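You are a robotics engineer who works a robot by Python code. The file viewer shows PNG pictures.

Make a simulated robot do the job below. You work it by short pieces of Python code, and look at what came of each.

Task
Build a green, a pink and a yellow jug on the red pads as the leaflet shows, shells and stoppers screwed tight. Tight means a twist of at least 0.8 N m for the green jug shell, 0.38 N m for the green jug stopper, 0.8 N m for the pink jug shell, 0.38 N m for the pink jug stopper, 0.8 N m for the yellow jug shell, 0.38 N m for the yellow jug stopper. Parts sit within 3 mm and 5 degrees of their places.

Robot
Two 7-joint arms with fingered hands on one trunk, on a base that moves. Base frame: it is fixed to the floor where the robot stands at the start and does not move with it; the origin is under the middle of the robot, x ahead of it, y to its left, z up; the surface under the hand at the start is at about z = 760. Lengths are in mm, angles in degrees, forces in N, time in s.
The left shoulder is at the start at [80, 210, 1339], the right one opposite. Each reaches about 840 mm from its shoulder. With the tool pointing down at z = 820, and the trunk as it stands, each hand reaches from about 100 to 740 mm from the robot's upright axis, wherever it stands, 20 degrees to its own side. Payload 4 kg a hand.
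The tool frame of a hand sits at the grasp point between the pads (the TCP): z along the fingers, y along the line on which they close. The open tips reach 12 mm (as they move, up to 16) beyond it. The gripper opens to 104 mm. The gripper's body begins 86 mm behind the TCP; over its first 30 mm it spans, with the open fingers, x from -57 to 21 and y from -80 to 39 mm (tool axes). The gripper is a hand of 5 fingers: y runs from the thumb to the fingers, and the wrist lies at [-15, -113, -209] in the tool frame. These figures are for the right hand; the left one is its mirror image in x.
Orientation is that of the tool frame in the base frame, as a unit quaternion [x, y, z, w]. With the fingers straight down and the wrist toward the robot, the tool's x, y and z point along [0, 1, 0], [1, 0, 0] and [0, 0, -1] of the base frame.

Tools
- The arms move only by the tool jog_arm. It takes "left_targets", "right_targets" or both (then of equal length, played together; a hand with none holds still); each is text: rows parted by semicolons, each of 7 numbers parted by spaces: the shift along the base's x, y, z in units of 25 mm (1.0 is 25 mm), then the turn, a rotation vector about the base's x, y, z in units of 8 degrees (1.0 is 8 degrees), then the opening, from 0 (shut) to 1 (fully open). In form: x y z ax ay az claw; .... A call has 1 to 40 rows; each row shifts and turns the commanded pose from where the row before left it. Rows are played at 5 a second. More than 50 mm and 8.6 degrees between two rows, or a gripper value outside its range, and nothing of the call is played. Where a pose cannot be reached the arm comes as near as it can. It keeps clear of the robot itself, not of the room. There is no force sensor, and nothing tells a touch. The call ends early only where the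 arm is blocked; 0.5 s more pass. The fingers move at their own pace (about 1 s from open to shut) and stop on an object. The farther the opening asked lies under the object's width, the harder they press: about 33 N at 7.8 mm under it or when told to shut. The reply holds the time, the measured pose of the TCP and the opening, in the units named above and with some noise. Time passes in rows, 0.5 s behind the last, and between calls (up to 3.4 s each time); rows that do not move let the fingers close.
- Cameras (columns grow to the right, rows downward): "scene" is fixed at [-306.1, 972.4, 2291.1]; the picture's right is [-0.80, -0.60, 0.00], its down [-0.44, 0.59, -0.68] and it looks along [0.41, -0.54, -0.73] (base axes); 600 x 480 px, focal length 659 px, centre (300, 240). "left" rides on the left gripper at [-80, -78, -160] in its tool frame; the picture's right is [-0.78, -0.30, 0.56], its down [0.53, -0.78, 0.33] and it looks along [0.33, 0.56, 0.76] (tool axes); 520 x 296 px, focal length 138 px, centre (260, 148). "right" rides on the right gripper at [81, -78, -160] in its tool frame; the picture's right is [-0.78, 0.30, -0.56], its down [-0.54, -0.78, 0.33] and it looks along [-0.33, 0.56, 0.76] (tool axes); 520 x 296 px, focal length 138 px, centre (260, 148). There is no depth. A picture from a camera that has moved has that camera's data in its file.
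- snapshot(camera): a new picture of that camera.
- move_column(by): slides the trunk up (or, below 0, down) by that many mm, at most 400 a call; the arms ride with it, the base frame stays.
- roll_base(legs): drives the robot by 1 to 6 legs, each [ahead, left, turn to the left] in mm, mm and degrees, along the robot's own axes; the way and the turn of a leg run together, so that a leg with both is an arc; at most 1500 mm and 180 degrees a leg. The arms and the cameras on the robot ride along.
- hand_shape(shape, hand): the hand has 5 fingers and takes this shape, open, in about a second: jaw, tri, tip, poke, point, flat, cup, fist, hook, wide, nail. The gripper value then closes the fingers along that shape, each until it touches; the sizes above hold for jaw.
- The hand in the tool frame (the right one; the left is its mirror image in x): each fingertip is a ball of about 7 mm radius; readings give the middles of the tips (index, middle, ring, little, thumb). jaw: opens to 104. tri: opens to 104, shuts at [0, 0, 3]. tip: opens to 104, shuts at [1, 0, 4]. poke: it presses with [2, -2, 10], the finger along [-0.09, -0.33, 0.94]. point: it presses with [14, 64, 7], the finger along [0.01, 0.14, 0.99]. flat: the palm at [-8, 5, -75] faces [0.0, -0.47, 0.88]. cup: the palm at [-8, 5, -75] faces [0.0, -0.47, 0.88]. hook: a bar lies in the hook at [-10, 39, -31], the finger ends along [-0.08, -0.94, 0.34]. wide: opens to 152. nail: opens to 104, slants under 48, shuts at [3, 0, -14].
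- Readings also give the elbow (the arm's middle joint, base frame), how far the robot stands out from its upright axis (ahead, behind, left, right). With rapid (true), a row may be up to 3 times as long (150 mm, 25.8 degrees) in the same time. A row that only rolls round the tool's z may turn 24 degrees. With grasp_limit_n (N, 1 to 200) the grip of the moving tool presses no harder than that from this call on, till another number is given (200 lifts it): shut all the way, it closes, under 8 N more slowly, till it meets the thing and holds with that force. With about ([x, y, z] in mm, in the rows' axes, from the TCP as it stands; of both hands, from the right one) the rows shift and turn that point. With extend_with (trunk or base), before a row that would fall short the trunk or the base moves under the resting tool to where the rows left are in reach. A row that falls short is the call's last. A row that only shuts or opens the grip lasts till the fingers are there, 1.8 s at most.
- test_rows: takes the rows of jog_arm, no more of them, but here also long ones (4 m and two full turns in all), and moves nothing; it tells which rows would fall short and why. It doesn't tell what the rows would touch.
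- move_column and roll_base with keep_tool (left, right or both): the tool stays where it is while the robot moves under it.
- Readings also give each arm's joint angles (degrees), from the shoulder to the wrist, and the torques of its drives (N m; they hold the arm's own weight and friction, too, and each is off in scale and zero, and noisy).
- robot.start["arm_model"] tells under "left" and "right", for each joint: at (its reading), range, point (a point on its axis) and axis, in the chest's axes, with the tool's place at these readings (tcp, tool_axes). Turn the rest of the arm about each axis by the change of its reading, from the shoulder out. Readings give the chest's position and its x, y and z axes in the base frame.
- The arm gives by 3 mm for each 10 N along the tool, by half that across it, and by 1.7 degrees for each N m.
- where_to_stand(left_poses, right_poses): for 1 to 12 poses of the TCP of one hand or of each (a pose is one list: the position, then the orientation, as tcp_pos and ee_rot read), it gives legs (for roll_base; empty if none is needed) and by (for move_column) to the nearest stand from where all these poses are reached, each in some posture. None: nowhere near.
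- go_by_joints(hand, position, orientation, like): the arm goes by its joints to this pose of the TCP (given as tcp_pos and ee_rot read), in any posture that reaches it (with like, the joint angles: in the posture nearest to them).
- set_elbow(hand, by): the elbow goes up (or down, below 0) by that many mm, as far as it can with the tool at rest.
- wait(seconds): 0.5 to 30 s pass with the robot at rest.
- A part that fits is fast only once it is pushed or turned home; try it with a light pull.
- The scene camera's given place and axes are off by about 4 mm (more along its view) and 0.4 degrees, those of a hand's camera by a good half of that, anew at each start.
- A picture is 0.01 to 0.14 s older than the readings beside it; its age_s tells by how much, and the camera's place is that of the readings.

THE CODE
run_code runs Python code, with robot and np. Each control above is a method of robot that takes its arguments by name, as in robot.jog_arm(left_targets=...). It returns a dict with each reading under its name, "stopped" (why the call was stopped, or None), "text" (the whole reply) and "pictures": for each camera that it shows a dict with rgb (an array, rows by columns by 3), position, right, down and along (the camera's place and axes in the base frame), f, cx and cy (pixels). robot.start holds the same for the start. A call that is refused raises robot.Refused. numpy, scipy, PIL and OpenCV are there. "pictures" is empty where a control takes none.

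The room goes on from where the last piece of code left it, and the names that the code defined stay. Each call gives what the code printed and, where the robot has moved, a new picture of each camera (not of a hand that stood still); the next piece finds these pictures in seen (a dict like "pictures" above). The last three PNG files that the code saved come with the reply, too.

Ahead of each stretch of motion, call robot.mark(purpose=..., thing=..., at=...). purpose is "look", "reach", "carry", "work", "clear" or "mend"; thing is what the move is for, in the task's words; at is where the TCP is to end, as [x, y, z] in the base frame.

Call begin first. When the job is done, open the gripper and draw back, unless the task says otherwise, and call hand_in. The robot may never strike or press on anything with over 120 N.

Request:
begin()

```text
The code runs in /workdir/runs/start0.
t: 0.0
left_tcp_pos: [427.4, 273.4, 1130.1]
left_ee_rot: [0.707, 0.707, 0.0, -0.001]
left_grip_width: 103.5
left_shape: jaw
left_fingertips: [[-6.3, 57.0, 2.3], [11.0, 59.0, 3.4], [28.3, 59.7, 0.1], [43.0, 56.8, -19.1], [0.4, -58.9, 2.7]]
left_joint angles: [26.7, 28.2, -9.4, 124.5, 16.1, -115.3, -5.2]
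left_joint torques: [0.66, 7.03, 1.15, 2.03, 0.21, 1.16, -0.09]
left_elbow: [191.1, 267.7, 1065.7]
right_tcp_pos: [480.1, -116.3, 1168.9]
right_ee_rot: [0.706, 0.708, 0.0, 0.0]
right_grip_width: 103.7
right_shape: jaw
right_fingertips: [[6.0, 57.0, 2.6], [-11.1, 59.2, 3.7], [-27.6, 59.0, 0.4], [-42.7, 56.4, -19.3], [0.7, -59.5, 2.0]]
right_joint angles: [-41.1, 46.1, 30.9, 113.2, -30.6, -111.4, -11.4]
right_joint torques: [0.4, 9.57, -2.62, 1.91, 0.17, 0.92, 0.18]
right_elbow: [226.6, -67.8, 1118.5]
trunk travel left (down, up): [-714.0, 126.0]
robot x, y, heading: [1.5, 0.6, 0.1]
stands out: [556.0, 270.0, 335.0, 300.0]
chest position: [3.7, -0.1, 1339.0]
chest axes: [[1.0, 0.0, -0.0023], [0.0, 1.0, -0.0007], [0.0023, 0.0007, 1.0]]
at 0 s; pictures: scene, right, left
```

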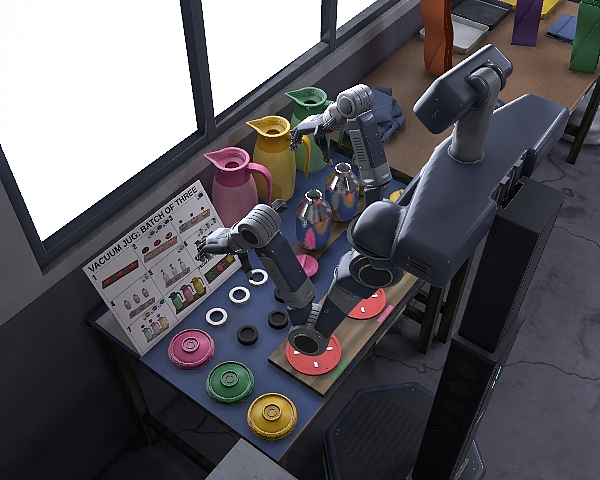

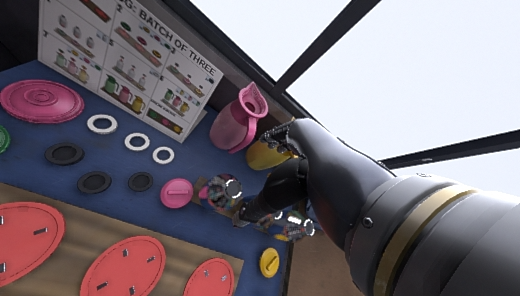

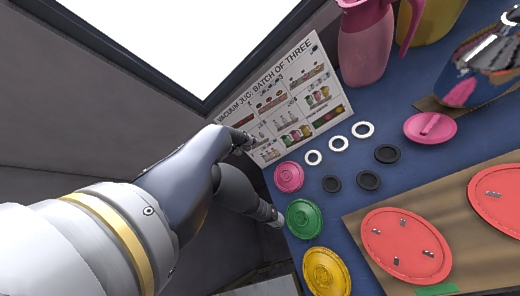

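```python
from PIL import Image
import cv2, os
print(os.getcwd())
print(robot.start.keys())
P=robot.start['pictures']
for k,v in P.items():
    print(k,{a:(b if a!='rgb' else b.shape) for a,b in v.items()})
def crop(pic,box,s,name):
    im=Image.fromarray(pic['rgb']).crop(box)
    im=im.resize((int(im.width*s),int(im.height*s)),Image.BICUBIC); im.save(name)
crop(P['scene'],(70,165,260,365),6,'a.png')
crop(P['right'],(20,0,240,150),6,'b.png')
crop(P['left'],(205,20,365,180),6,'c.png')
print(robot.start['arm_model'])
```

```text
/workdir/runs/start0
dict_keys(['stopped', 'text', 't', 'left_tcp_pos', 'left_ee_rot', 'left_grip_width', 'left_shape', 'left_fingertips', 'left_joint angles', 'left_joint torques', 'left_elbow', 'right_tcp_pos', 'right_ee_rot', 'right_grip_width', 'right_shape', 'right_fingertips', 'right_joint angles', 'right_joint torques', 'right_elbow', 'trunk travel left (down, up)', 'robot x, y, heading', 'stands out', 'chest position', 'chest axes', 'pictures', 'arm_model'])
scene {'position': array([-306.1,  972.4, 2291.1]), 'right': array([-0.7992, -0.6011,  0.    ]), 'down': array([-0.4414,  0.5868, -0.6789]), 'along': array([ 0.4081, -0.5425, -0.7342]), 'f': 659.4, 'cx': 300.0, 'cy': 240.0, 'age_s': 0.04, 'rgb': (480, 600, 3)}
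right {'position': array([ 402.8,  -34.6, 1328.7]), 'right': array([ 0.297 , -0.7752,  0.5575]), 'down': array([-0.7773, -0.5355, -0.3303]), 'along': array([ 0.5546, -0.3353, -0.7616]), 'f': 138.1, 'cx': 260.0, 'cy': 148.0, 'age_s': 0.029, 'rgb': (296, 520, 3)}
left {'position': array([ 349.6,  192.2, 1289.8]), 'right': array([-0.2962, -0.7769, -0.5556]), 'down': array([-0.7774,  0.5341, -0.3323]), 'along': array([ 0.5549,  0.3335, -0.7622]), 'f': 138.1, 'cx': 260.0, 'cy': 148.0, 'age_s': 0.03, 'rgb': (296, 520, 3)}
{'left': {'at': [26.68, 28.21, -9.37, 124.49, 16.13, -115.27, -5.18], 'range': [[-107.0, 107.0], [-66.0, 124.0], [-147.0, 147.0], [2.0, 147.0], [-164.0, 164.0], [-115.0, 115.0], [-172.0, 172.0]], 'point': [[76.8, 209.0, 70.4], [76.9, 209.0, 0.4], [115.1, 228.2, -78.8], [187.3, 268.0, -273.0], [214.8, 269.5, -178.8], [308.5, 286.1, 1.6], [350.8, 286.1, -54.2]], 'axis': [[-0.0023, -0.0007, 1.0], [0.4491, -0.8935, 0.0004], [-0.4244, -0.2129, 0.8801], [0.315, -0.946, -0.0769], [-0.4594, -0.0811, -0.8845], [0.0719, -0.996, 0.0539], [-0.6045, -0.0005, 0.7966]], 'slides': [False, False, False, False, False, False, False], 'tcp': [422.7, 271.2, -207.3], 'tool_axes': [[0.0, 1.0, 0.0007], [1.0, 0.0, 0.0034], [0.0034, 0.0007, -1.0]]}, 'right': {'at': [-41.1, 46.12, 30.9, 113.22, -30.59, -111.43, -11.36], 'range': [[-107.0, 107.0], [-66.0, 124.0], [-147.0, 147.0], [2.0, 147.0], [-164.0, 164.0], [-115.0, 115.0], [-172.0, 172.0]], 'point': [[76.8, -211.0, 70.1], [76.9, -211.0, 0.1], [126.0, -168.3, -62.1], [224.7, -68.7, -219.7], [257.1, -95.1, -131.0], [360.3, -132.6, 40.9], [402.6, -132.6, -14.9]], 'axis': [[0.0023, 0.0007, -1.0], [0.6573, -0.7536, 0.001], [0.5448, 0.4743, -0.6915], [0.2966, -0.8803, -0.3702], [0.5061, -0.1838, 0.8427], [-0.1568, -0.9804, -0.1197], [0.6045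, 0.0006, -0.7966]], 'slides': [False, False, False, False, False, False, False], 'tcp': [474.5, -117.5, -167.9], 'tool_axes': [[-0.0001, 1.0, 0.0007], [1.0, 0.0001, 0.0034], [0.0034, 0.0007, -1.0]]}}
at 0 s; pictures: a.png, b.png, c.png
```

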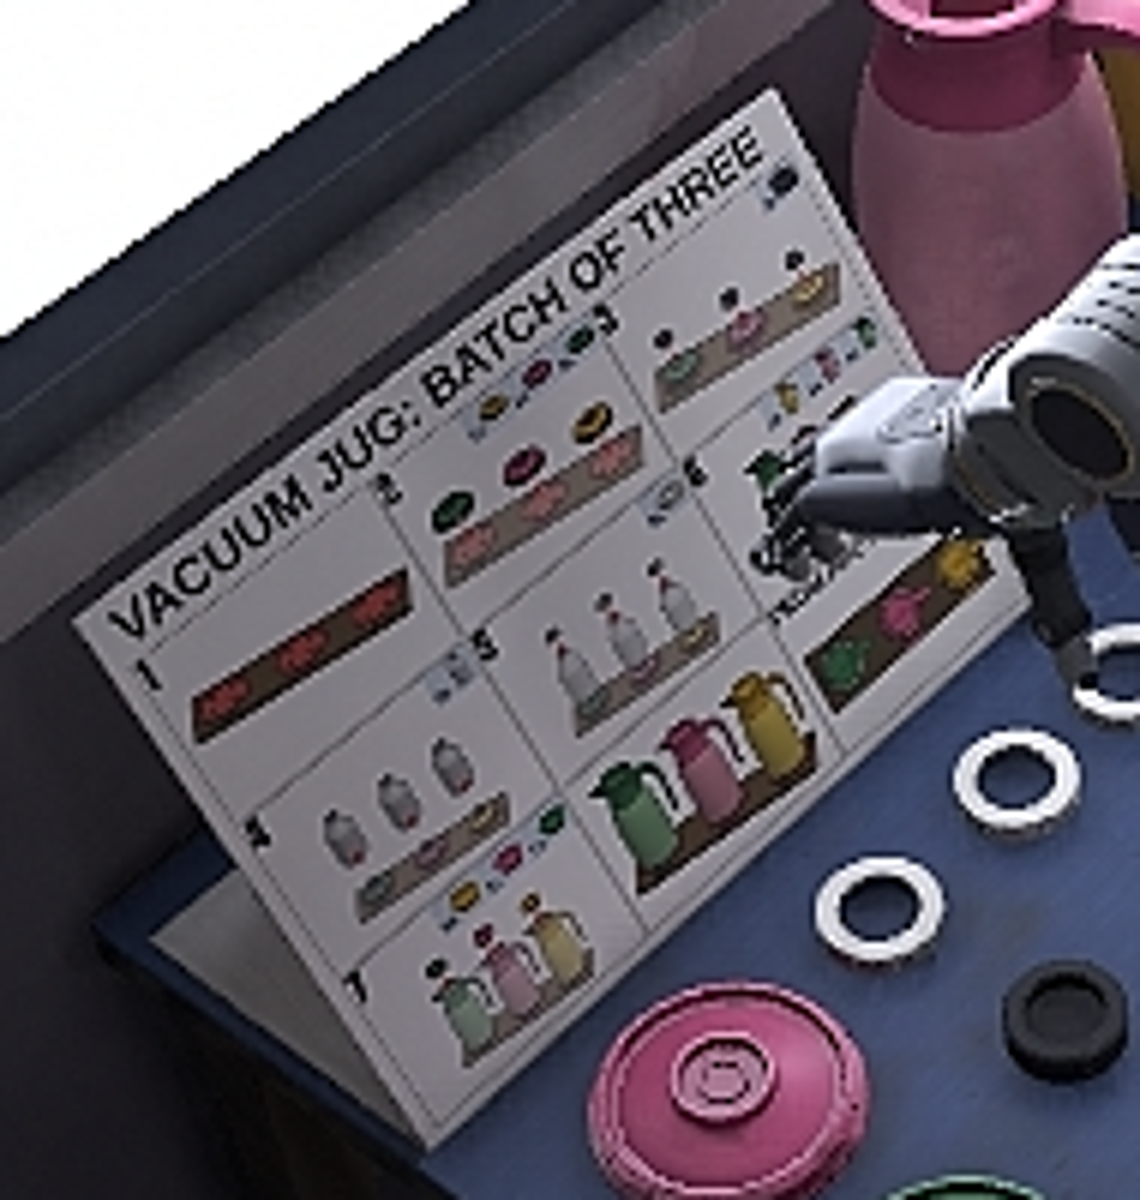

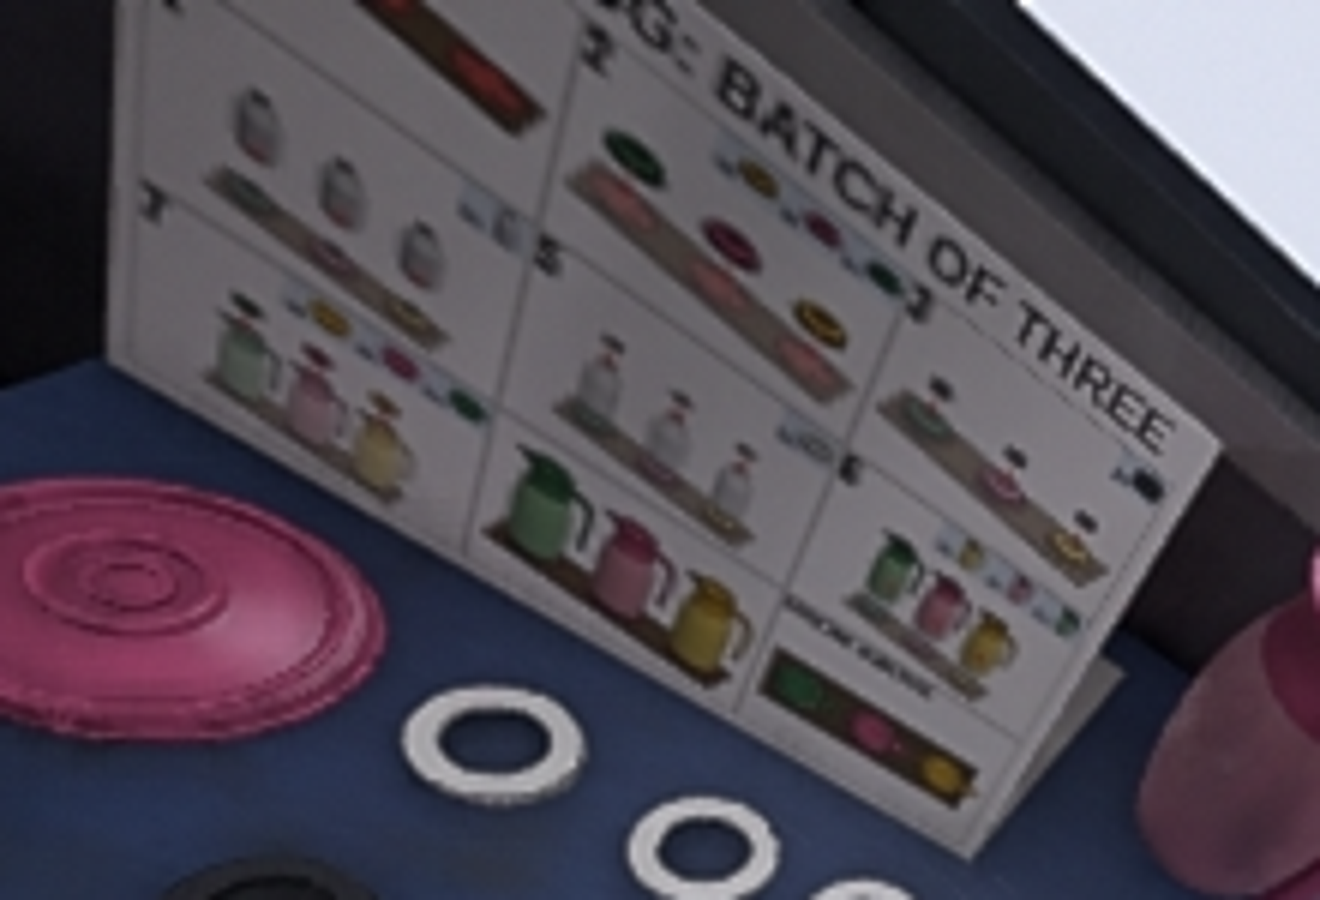

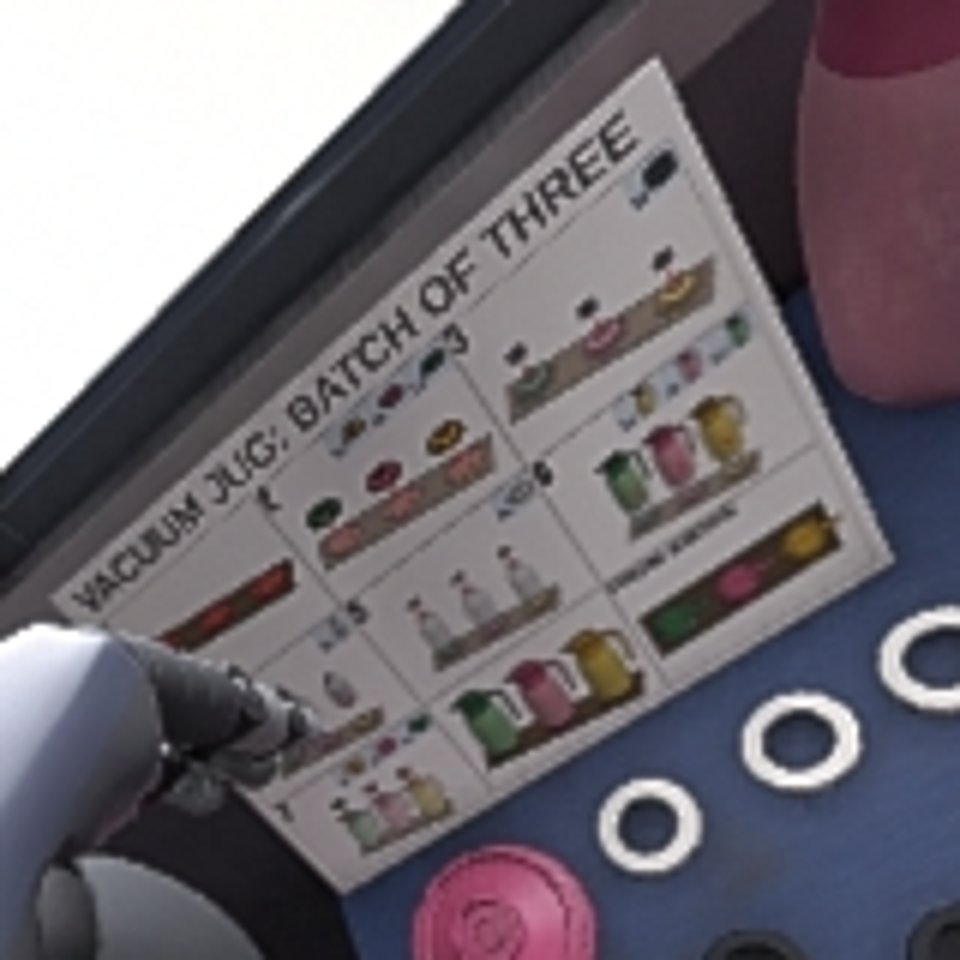

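```python
r=robot.snapshot(camera='scene'); print(r.keys(), r['text'])
def avg(cam,n=6):
    ps=[robot.snapshot(camera=cam)['pictures'][cam] for i in range(n)]
    p=dict(ps[-1]); p['rgb']=np.mean([q['rgb'].astype(float) for q in ps],0).round().astype(np.uint8)
    for k in ['position','right','down','along']:
        p[k]=np.mean([q[k] for q in ps],0)
    return p
S0=avg('scene');R0=avg('right');L0=avg('left')
def crop(pic,box,s,name,gam=1.0):
    a=pic['rgb']
    if gam!=1: a=(255*(a/255.)**gam).astype(np.uint8)
    im=Image.fromarray(a).crop(box)
    im=im.resize((int(im.width*s),int(im.height*s)),Image.BICUBIC); im.save(name)
crop(S0,(150,230,420,460),5,'a.png',0.8)
crop(S0,(190,70,430,290),5,'b.png',0.8)
crop(R0,(0,60,340,296),4,'c.png',0.7)
```

```text
dict_keys(['stopped', 'text', 'taken', 'pictures']) taken
at 0 s; pictures: a.png, b.png, c.png
```

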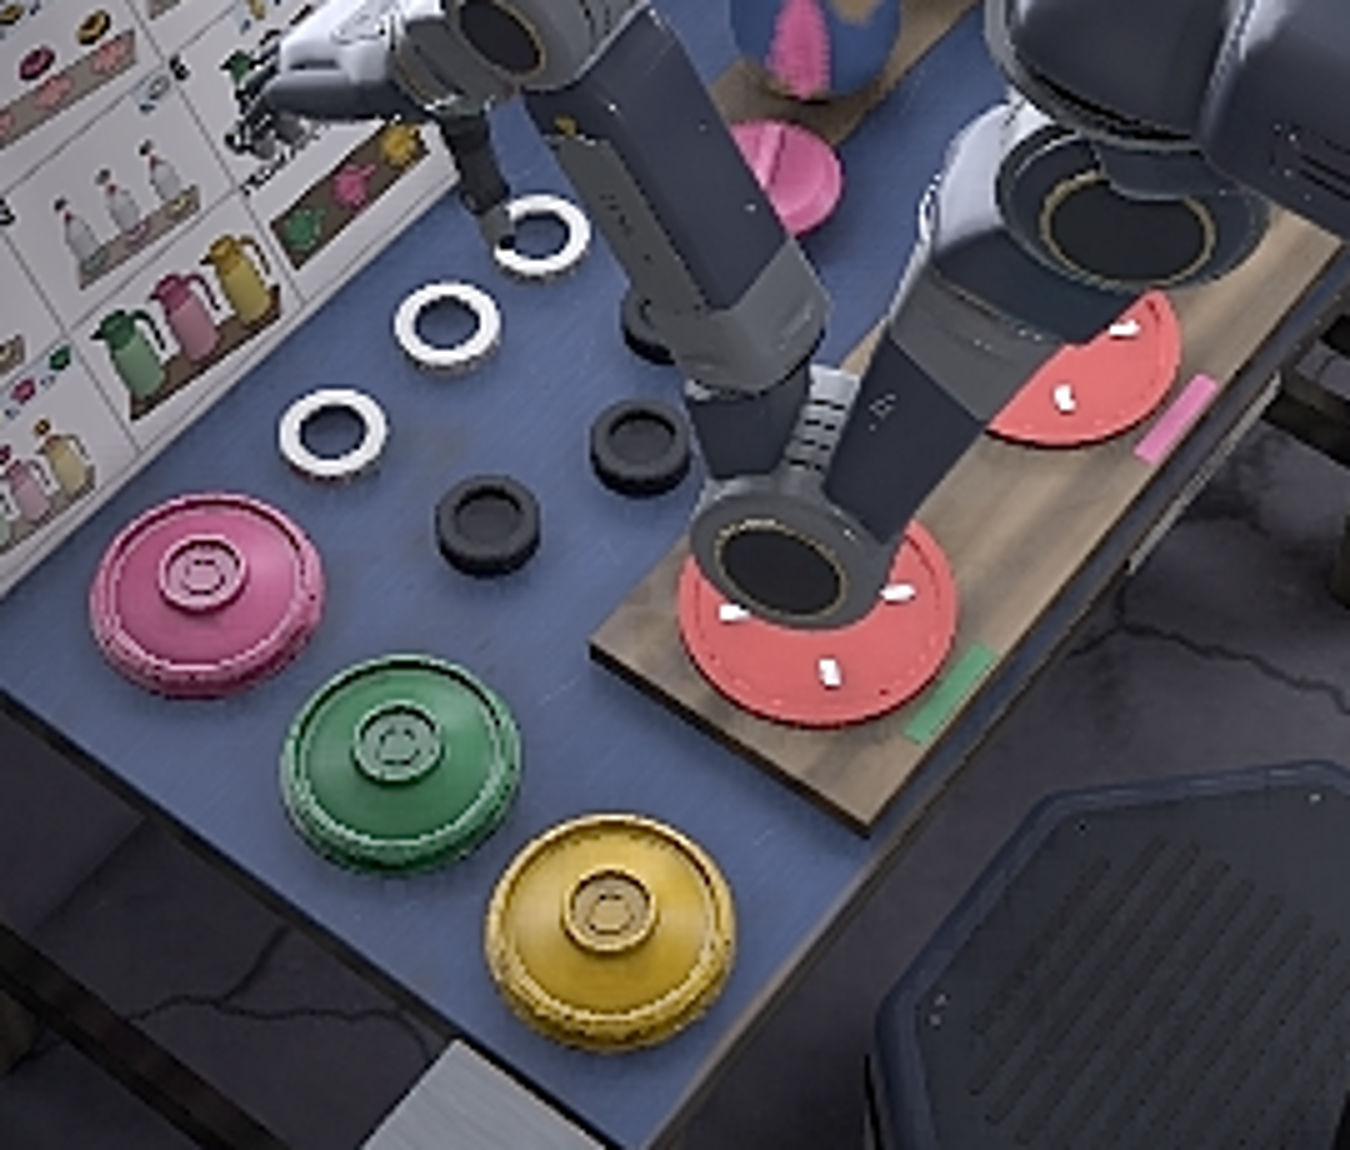

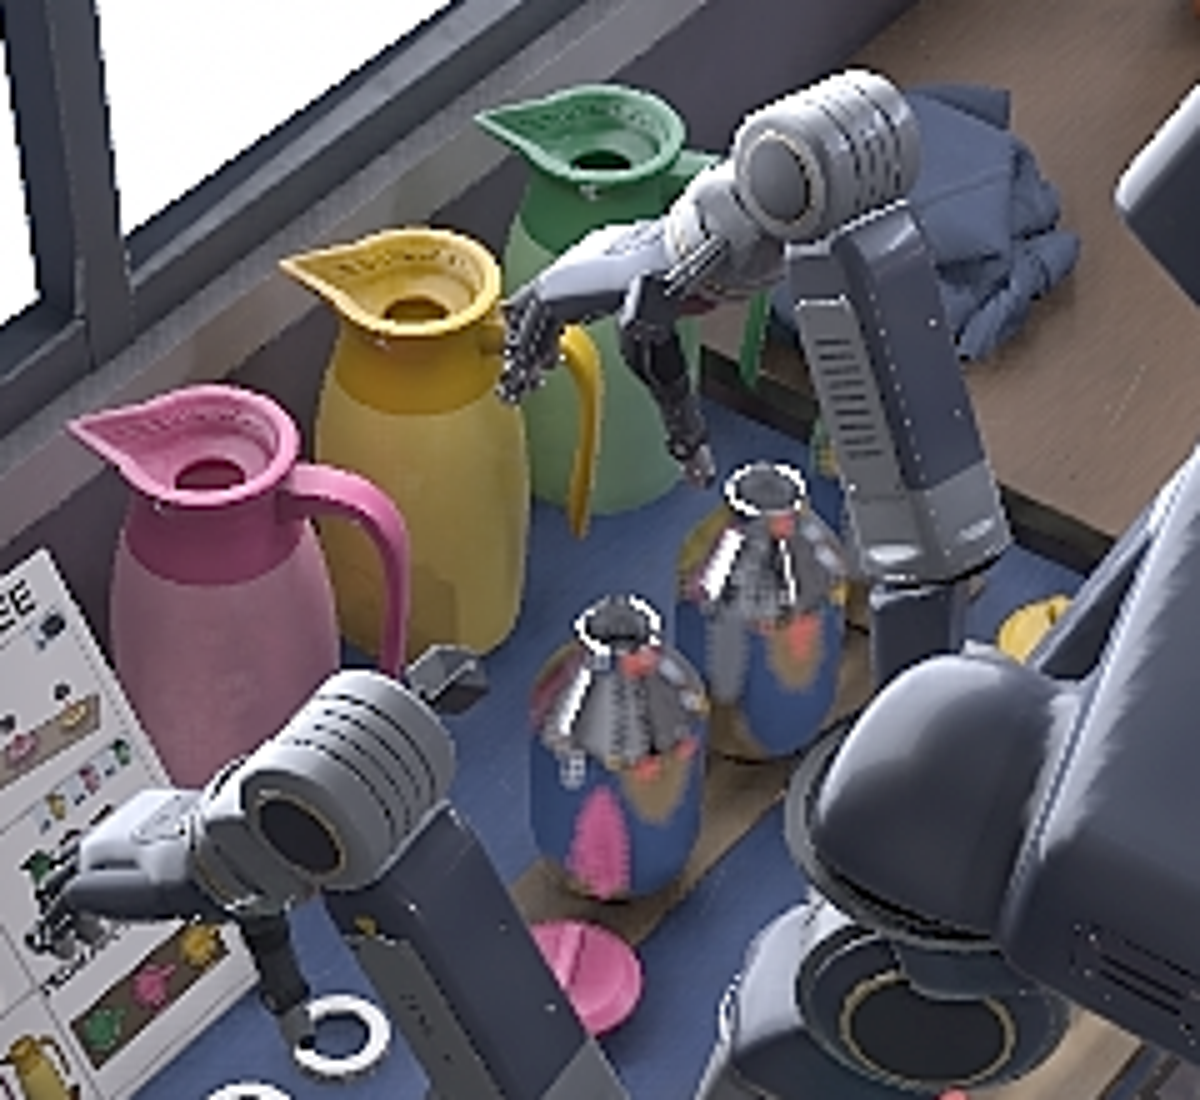

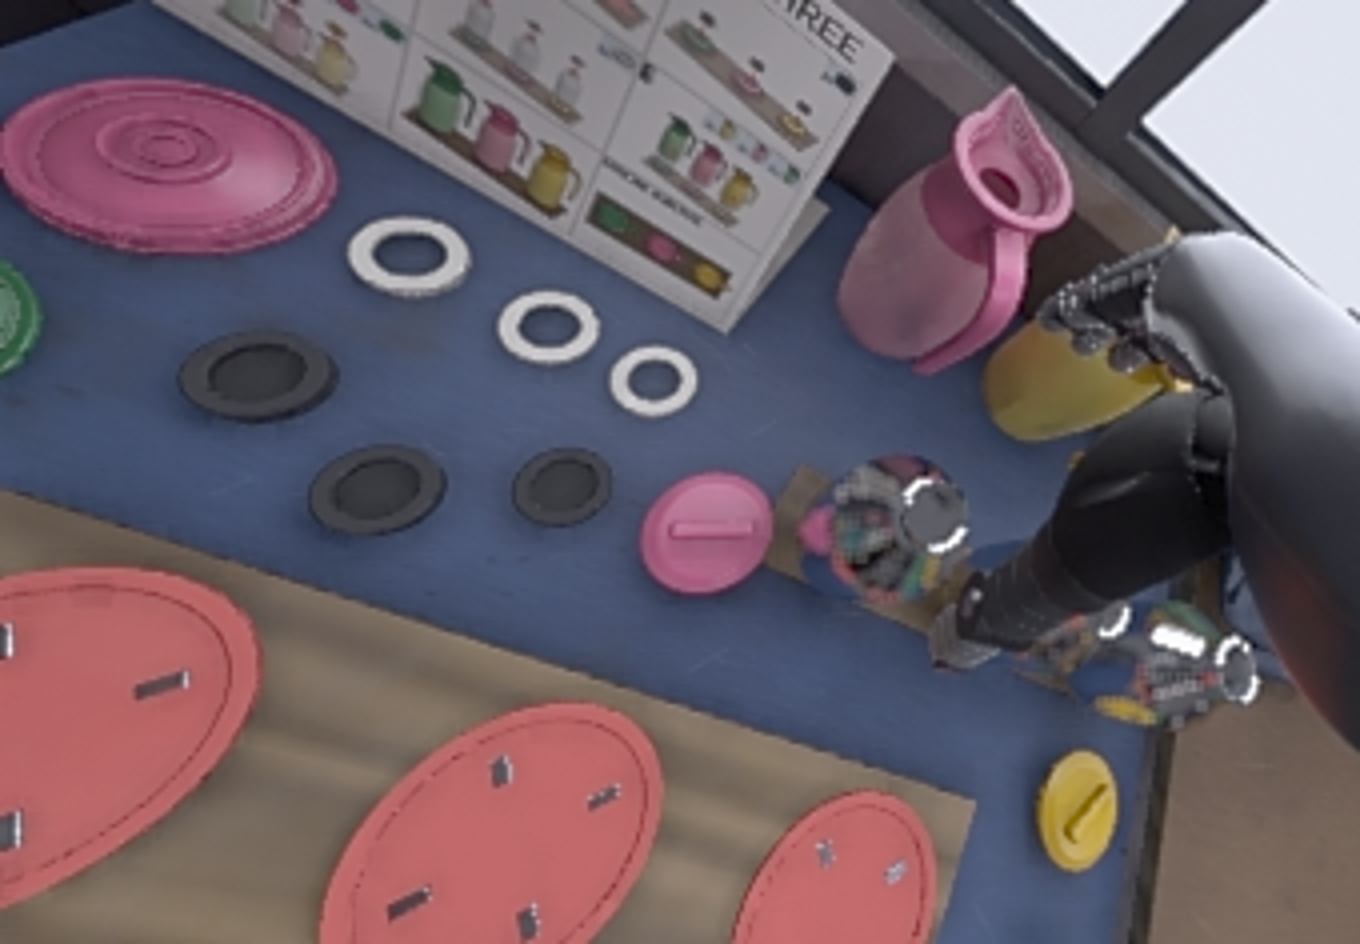

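```python
from scipy.spatial.transform import Rotation as Rot
from PIL import ImageDraw
def proj(p,X):
    X=np.asarray(X,float); d=X-p['position']
    z=d@p['along']
    return np.stack([p['cx']+p['f']*(d@p['right'])/z, p['cy']+p['f']*(d@p['down'])/z],-1)
def ray(p,u,v):
    d=p['along']+p['right']*(u-p['cx'])/p['f']+p['down']*(v-p['cy'])/p['f']
    return d/np.linalg.norm(d)
def back(p,u,v,z):
    d=ray(p,u,v); return p['position']+d*(z-p['position'][2])/d[2]
def tri(obs):
    A=np.zeros((3,3));b=np.zeros(3)
    for p,u,v in obs:
        d=ray(p,u,v);M=np.eye(3)-np.outer(d,d);A+=M;b+=M@p['position']
    X=np.linalg.solve(A,b)
    return X,[np.round(proj(p,X)-[u,v],1) for p,u,v in obs]
def ortho(p,z,xr,yr,s=1.0,name=None,grid=50,gam=0.8):
    # up=+x, left=+y ; s px per mm
    H=int((xr[1]-xr[0])*s);W=int((yr[1]-yr[0])*s)
    xs=xr[1]-(np.arange(H)+.5)/s; ys=yr[1]-(np.arange(W)+.5)/s
    X=np.stack(list(np.meshgrid(xs,ys,indexing='ij'))+[np.full((H,W),z)],-1)
    uv=proj(p,X).astype(np.float32)-0.5
    bad=((X-p['position'])@p['along'])<1
    uv[bad]=-10
    a=cv2.remap(p['rgb'],uv[...,0],uv[...,1],cv2.INTER_CUBIC)
    a=(255*(a/255.)**gam).astype(np.uint8)
    im=Image.fromarray(a)
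    if grid:
        d=ImageDraw.Draw(im,'RGBA')
        for x in range(int(np.ceil(xr[0]/grid)*grid),int(xr[1])+1,grid):
            r=(xr[1]-x)*s; d.line([(0,r),(W,r)],fill=(255,255,255,60)); d.text((2,r),str(x),fill=(255,255,0,255))
        for y in range(int(np.ceil(yr[0]/grid)*grid),int(yr[1])+1,grid):
            c=(yr[1]-y)*s; d.line([(c,0),(c,H)],fill=(255,255,255,60)); d.text((c,2),str(y),fill=(255,255,0,255))
    if name: im.save(name)
    return im
for p,n in [(S0,'a.png'),(R0,'b.png'),(L0,'c.png')]:
    ortho(p,770,(180,880),(-600,650),1.2,n)
```

```text
at 0 s; pictures: a.png, b.png, c.png
```

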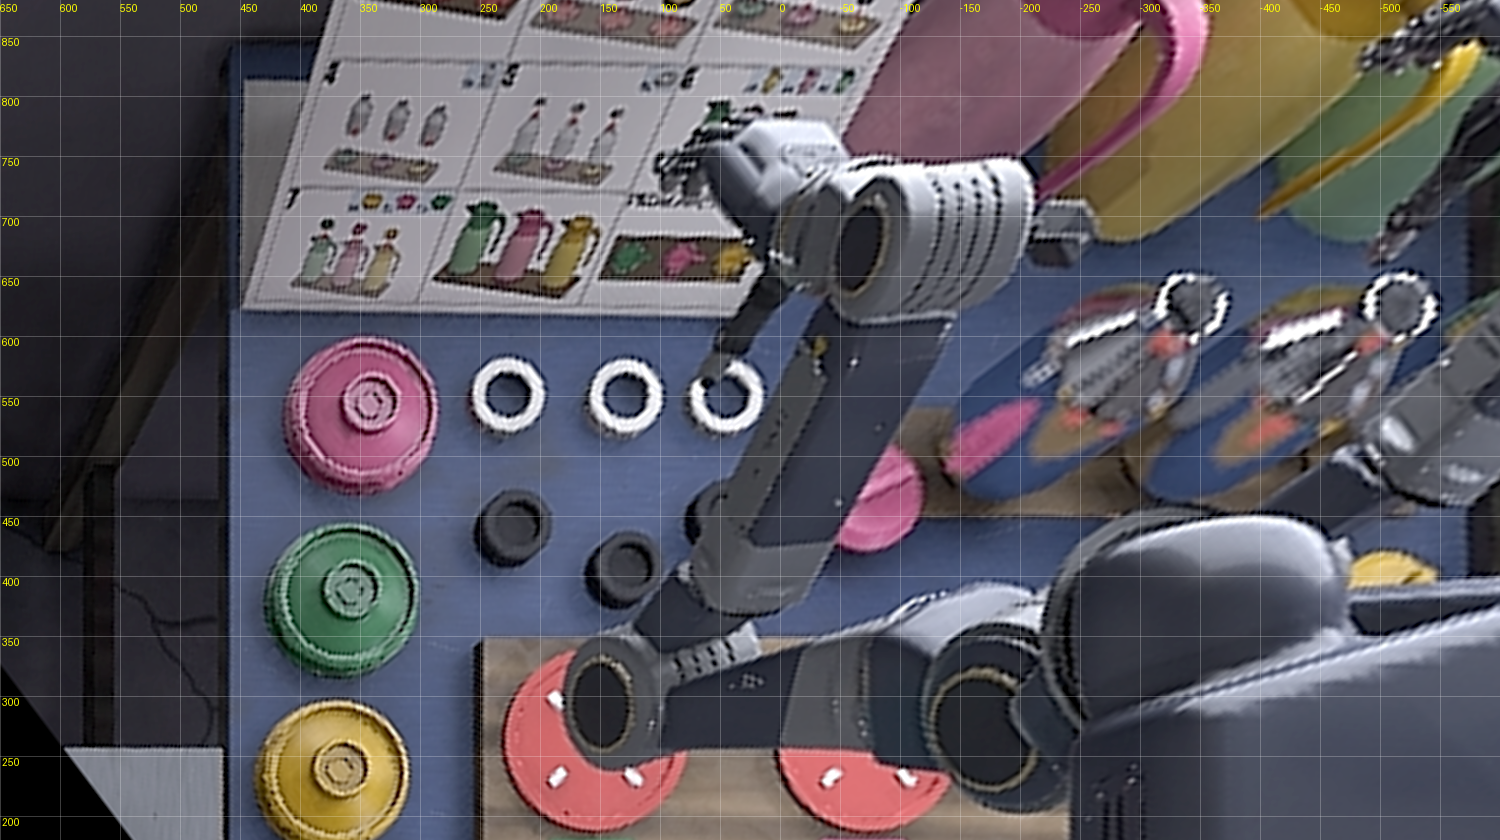

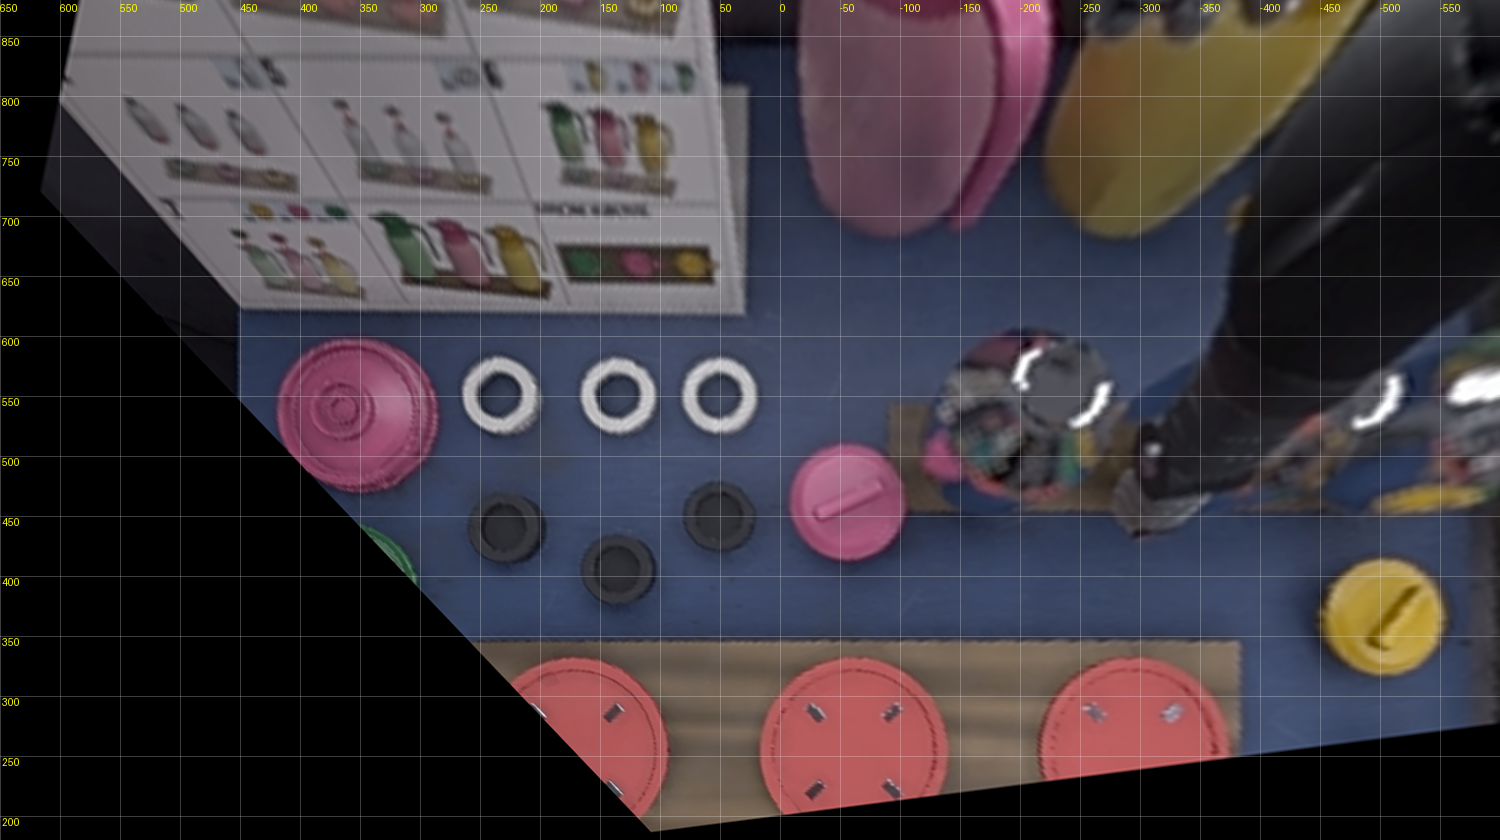

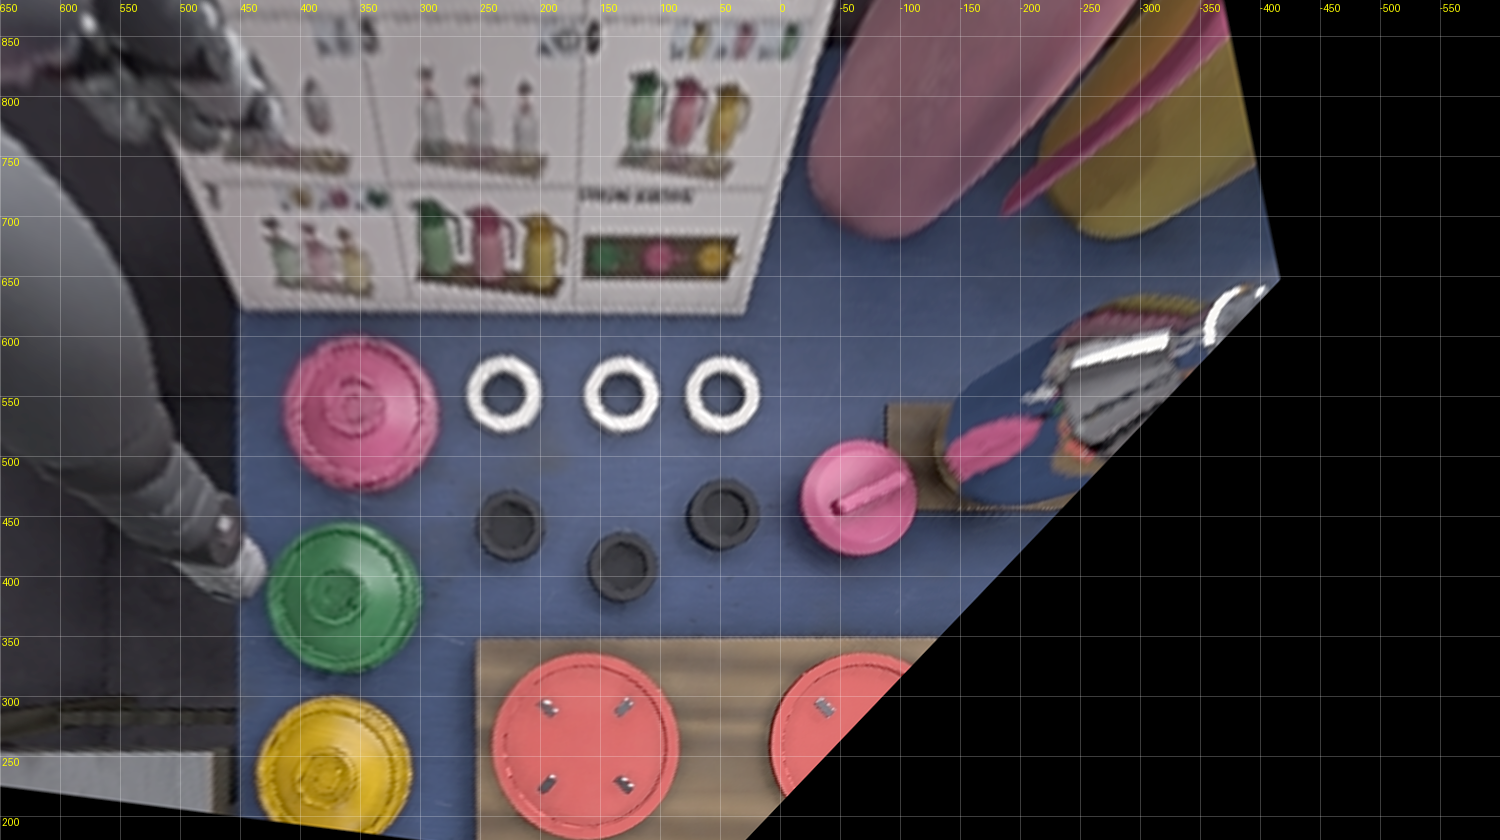

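```python
def zoom(p,box,s,name=None,gam=0.8,curves=(),pts=(),grid=0):
    a=(255*(p['rgb']/255.)**gam).astype(np.uint8)
    im=Image.fromarray(a).crop(box); im=im.resize((int(im.width*s),int(im.height*s)),Image.BICUBIC)
    d=ImageDraw.Draw(im,'RGBA')
    if grid:
        for u in range(int(np.ceil(box[0]/grid)*grid),box[2],grid):
            d.line([((u-box[0])*s,0),((u-box[0])*s,im.height)],fill=(255,255,255,40)); d.text(((u-box[0])*s+1,0),str(u),fill=(255,255,0,255))
        for v in range(int(np.ceil(box[1]/grid)*grid),box[3],grid):
            d.line([(0,(v-box[1])*s),(im.width,(v-box[1])*s)],fill=(255,255,255,40)); d.text((0,(v-box[1])*s+1),str(v),fill=(255,255,0,255))
    cols=[(0,255,255,255),(255,255,0,255),(255,0,0,255),(0,255,0,255),(255,0,255,255),(255,128,0,255)]
    for i,c in enumerate(curves):
        uv=(proj(p,c)-box[:2])*s
        for q in uv: d.ellipse([q[0]-1,q[1]-1,q[0]+1,q[1]+1],fill=cols[i%6])
    for X in pts:
        q=(proj(p,X)-box[:2])*s; d.line([q[0]-6,q[1],q[0]+6,q[1]],fill=(0,255,255,255)); d.line([q[0],q[1]-6,q[0],q[1]+6],fill=(0,255,255,255))
    if name: im.save(name)
    return im
def circ(x,y,z,r,n=48):
    t=np.linspace(0,2*np.pi,n,endpoint=False); return np.stack([x+r*np.cos(t),y+r*np.sin(t),np.full(n,z)],-1)
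zoom(S0,(160,320,350,450),8,'a.png',grid=10)
zoom(L0,(260,100,520,296),6,'b.png',grid=10)
zoom(S0,(70,80,460,480),3.5,'c.png',gam=0.6)
```

```text
at 0 s; pictures: a.png, b.png, c.png
```

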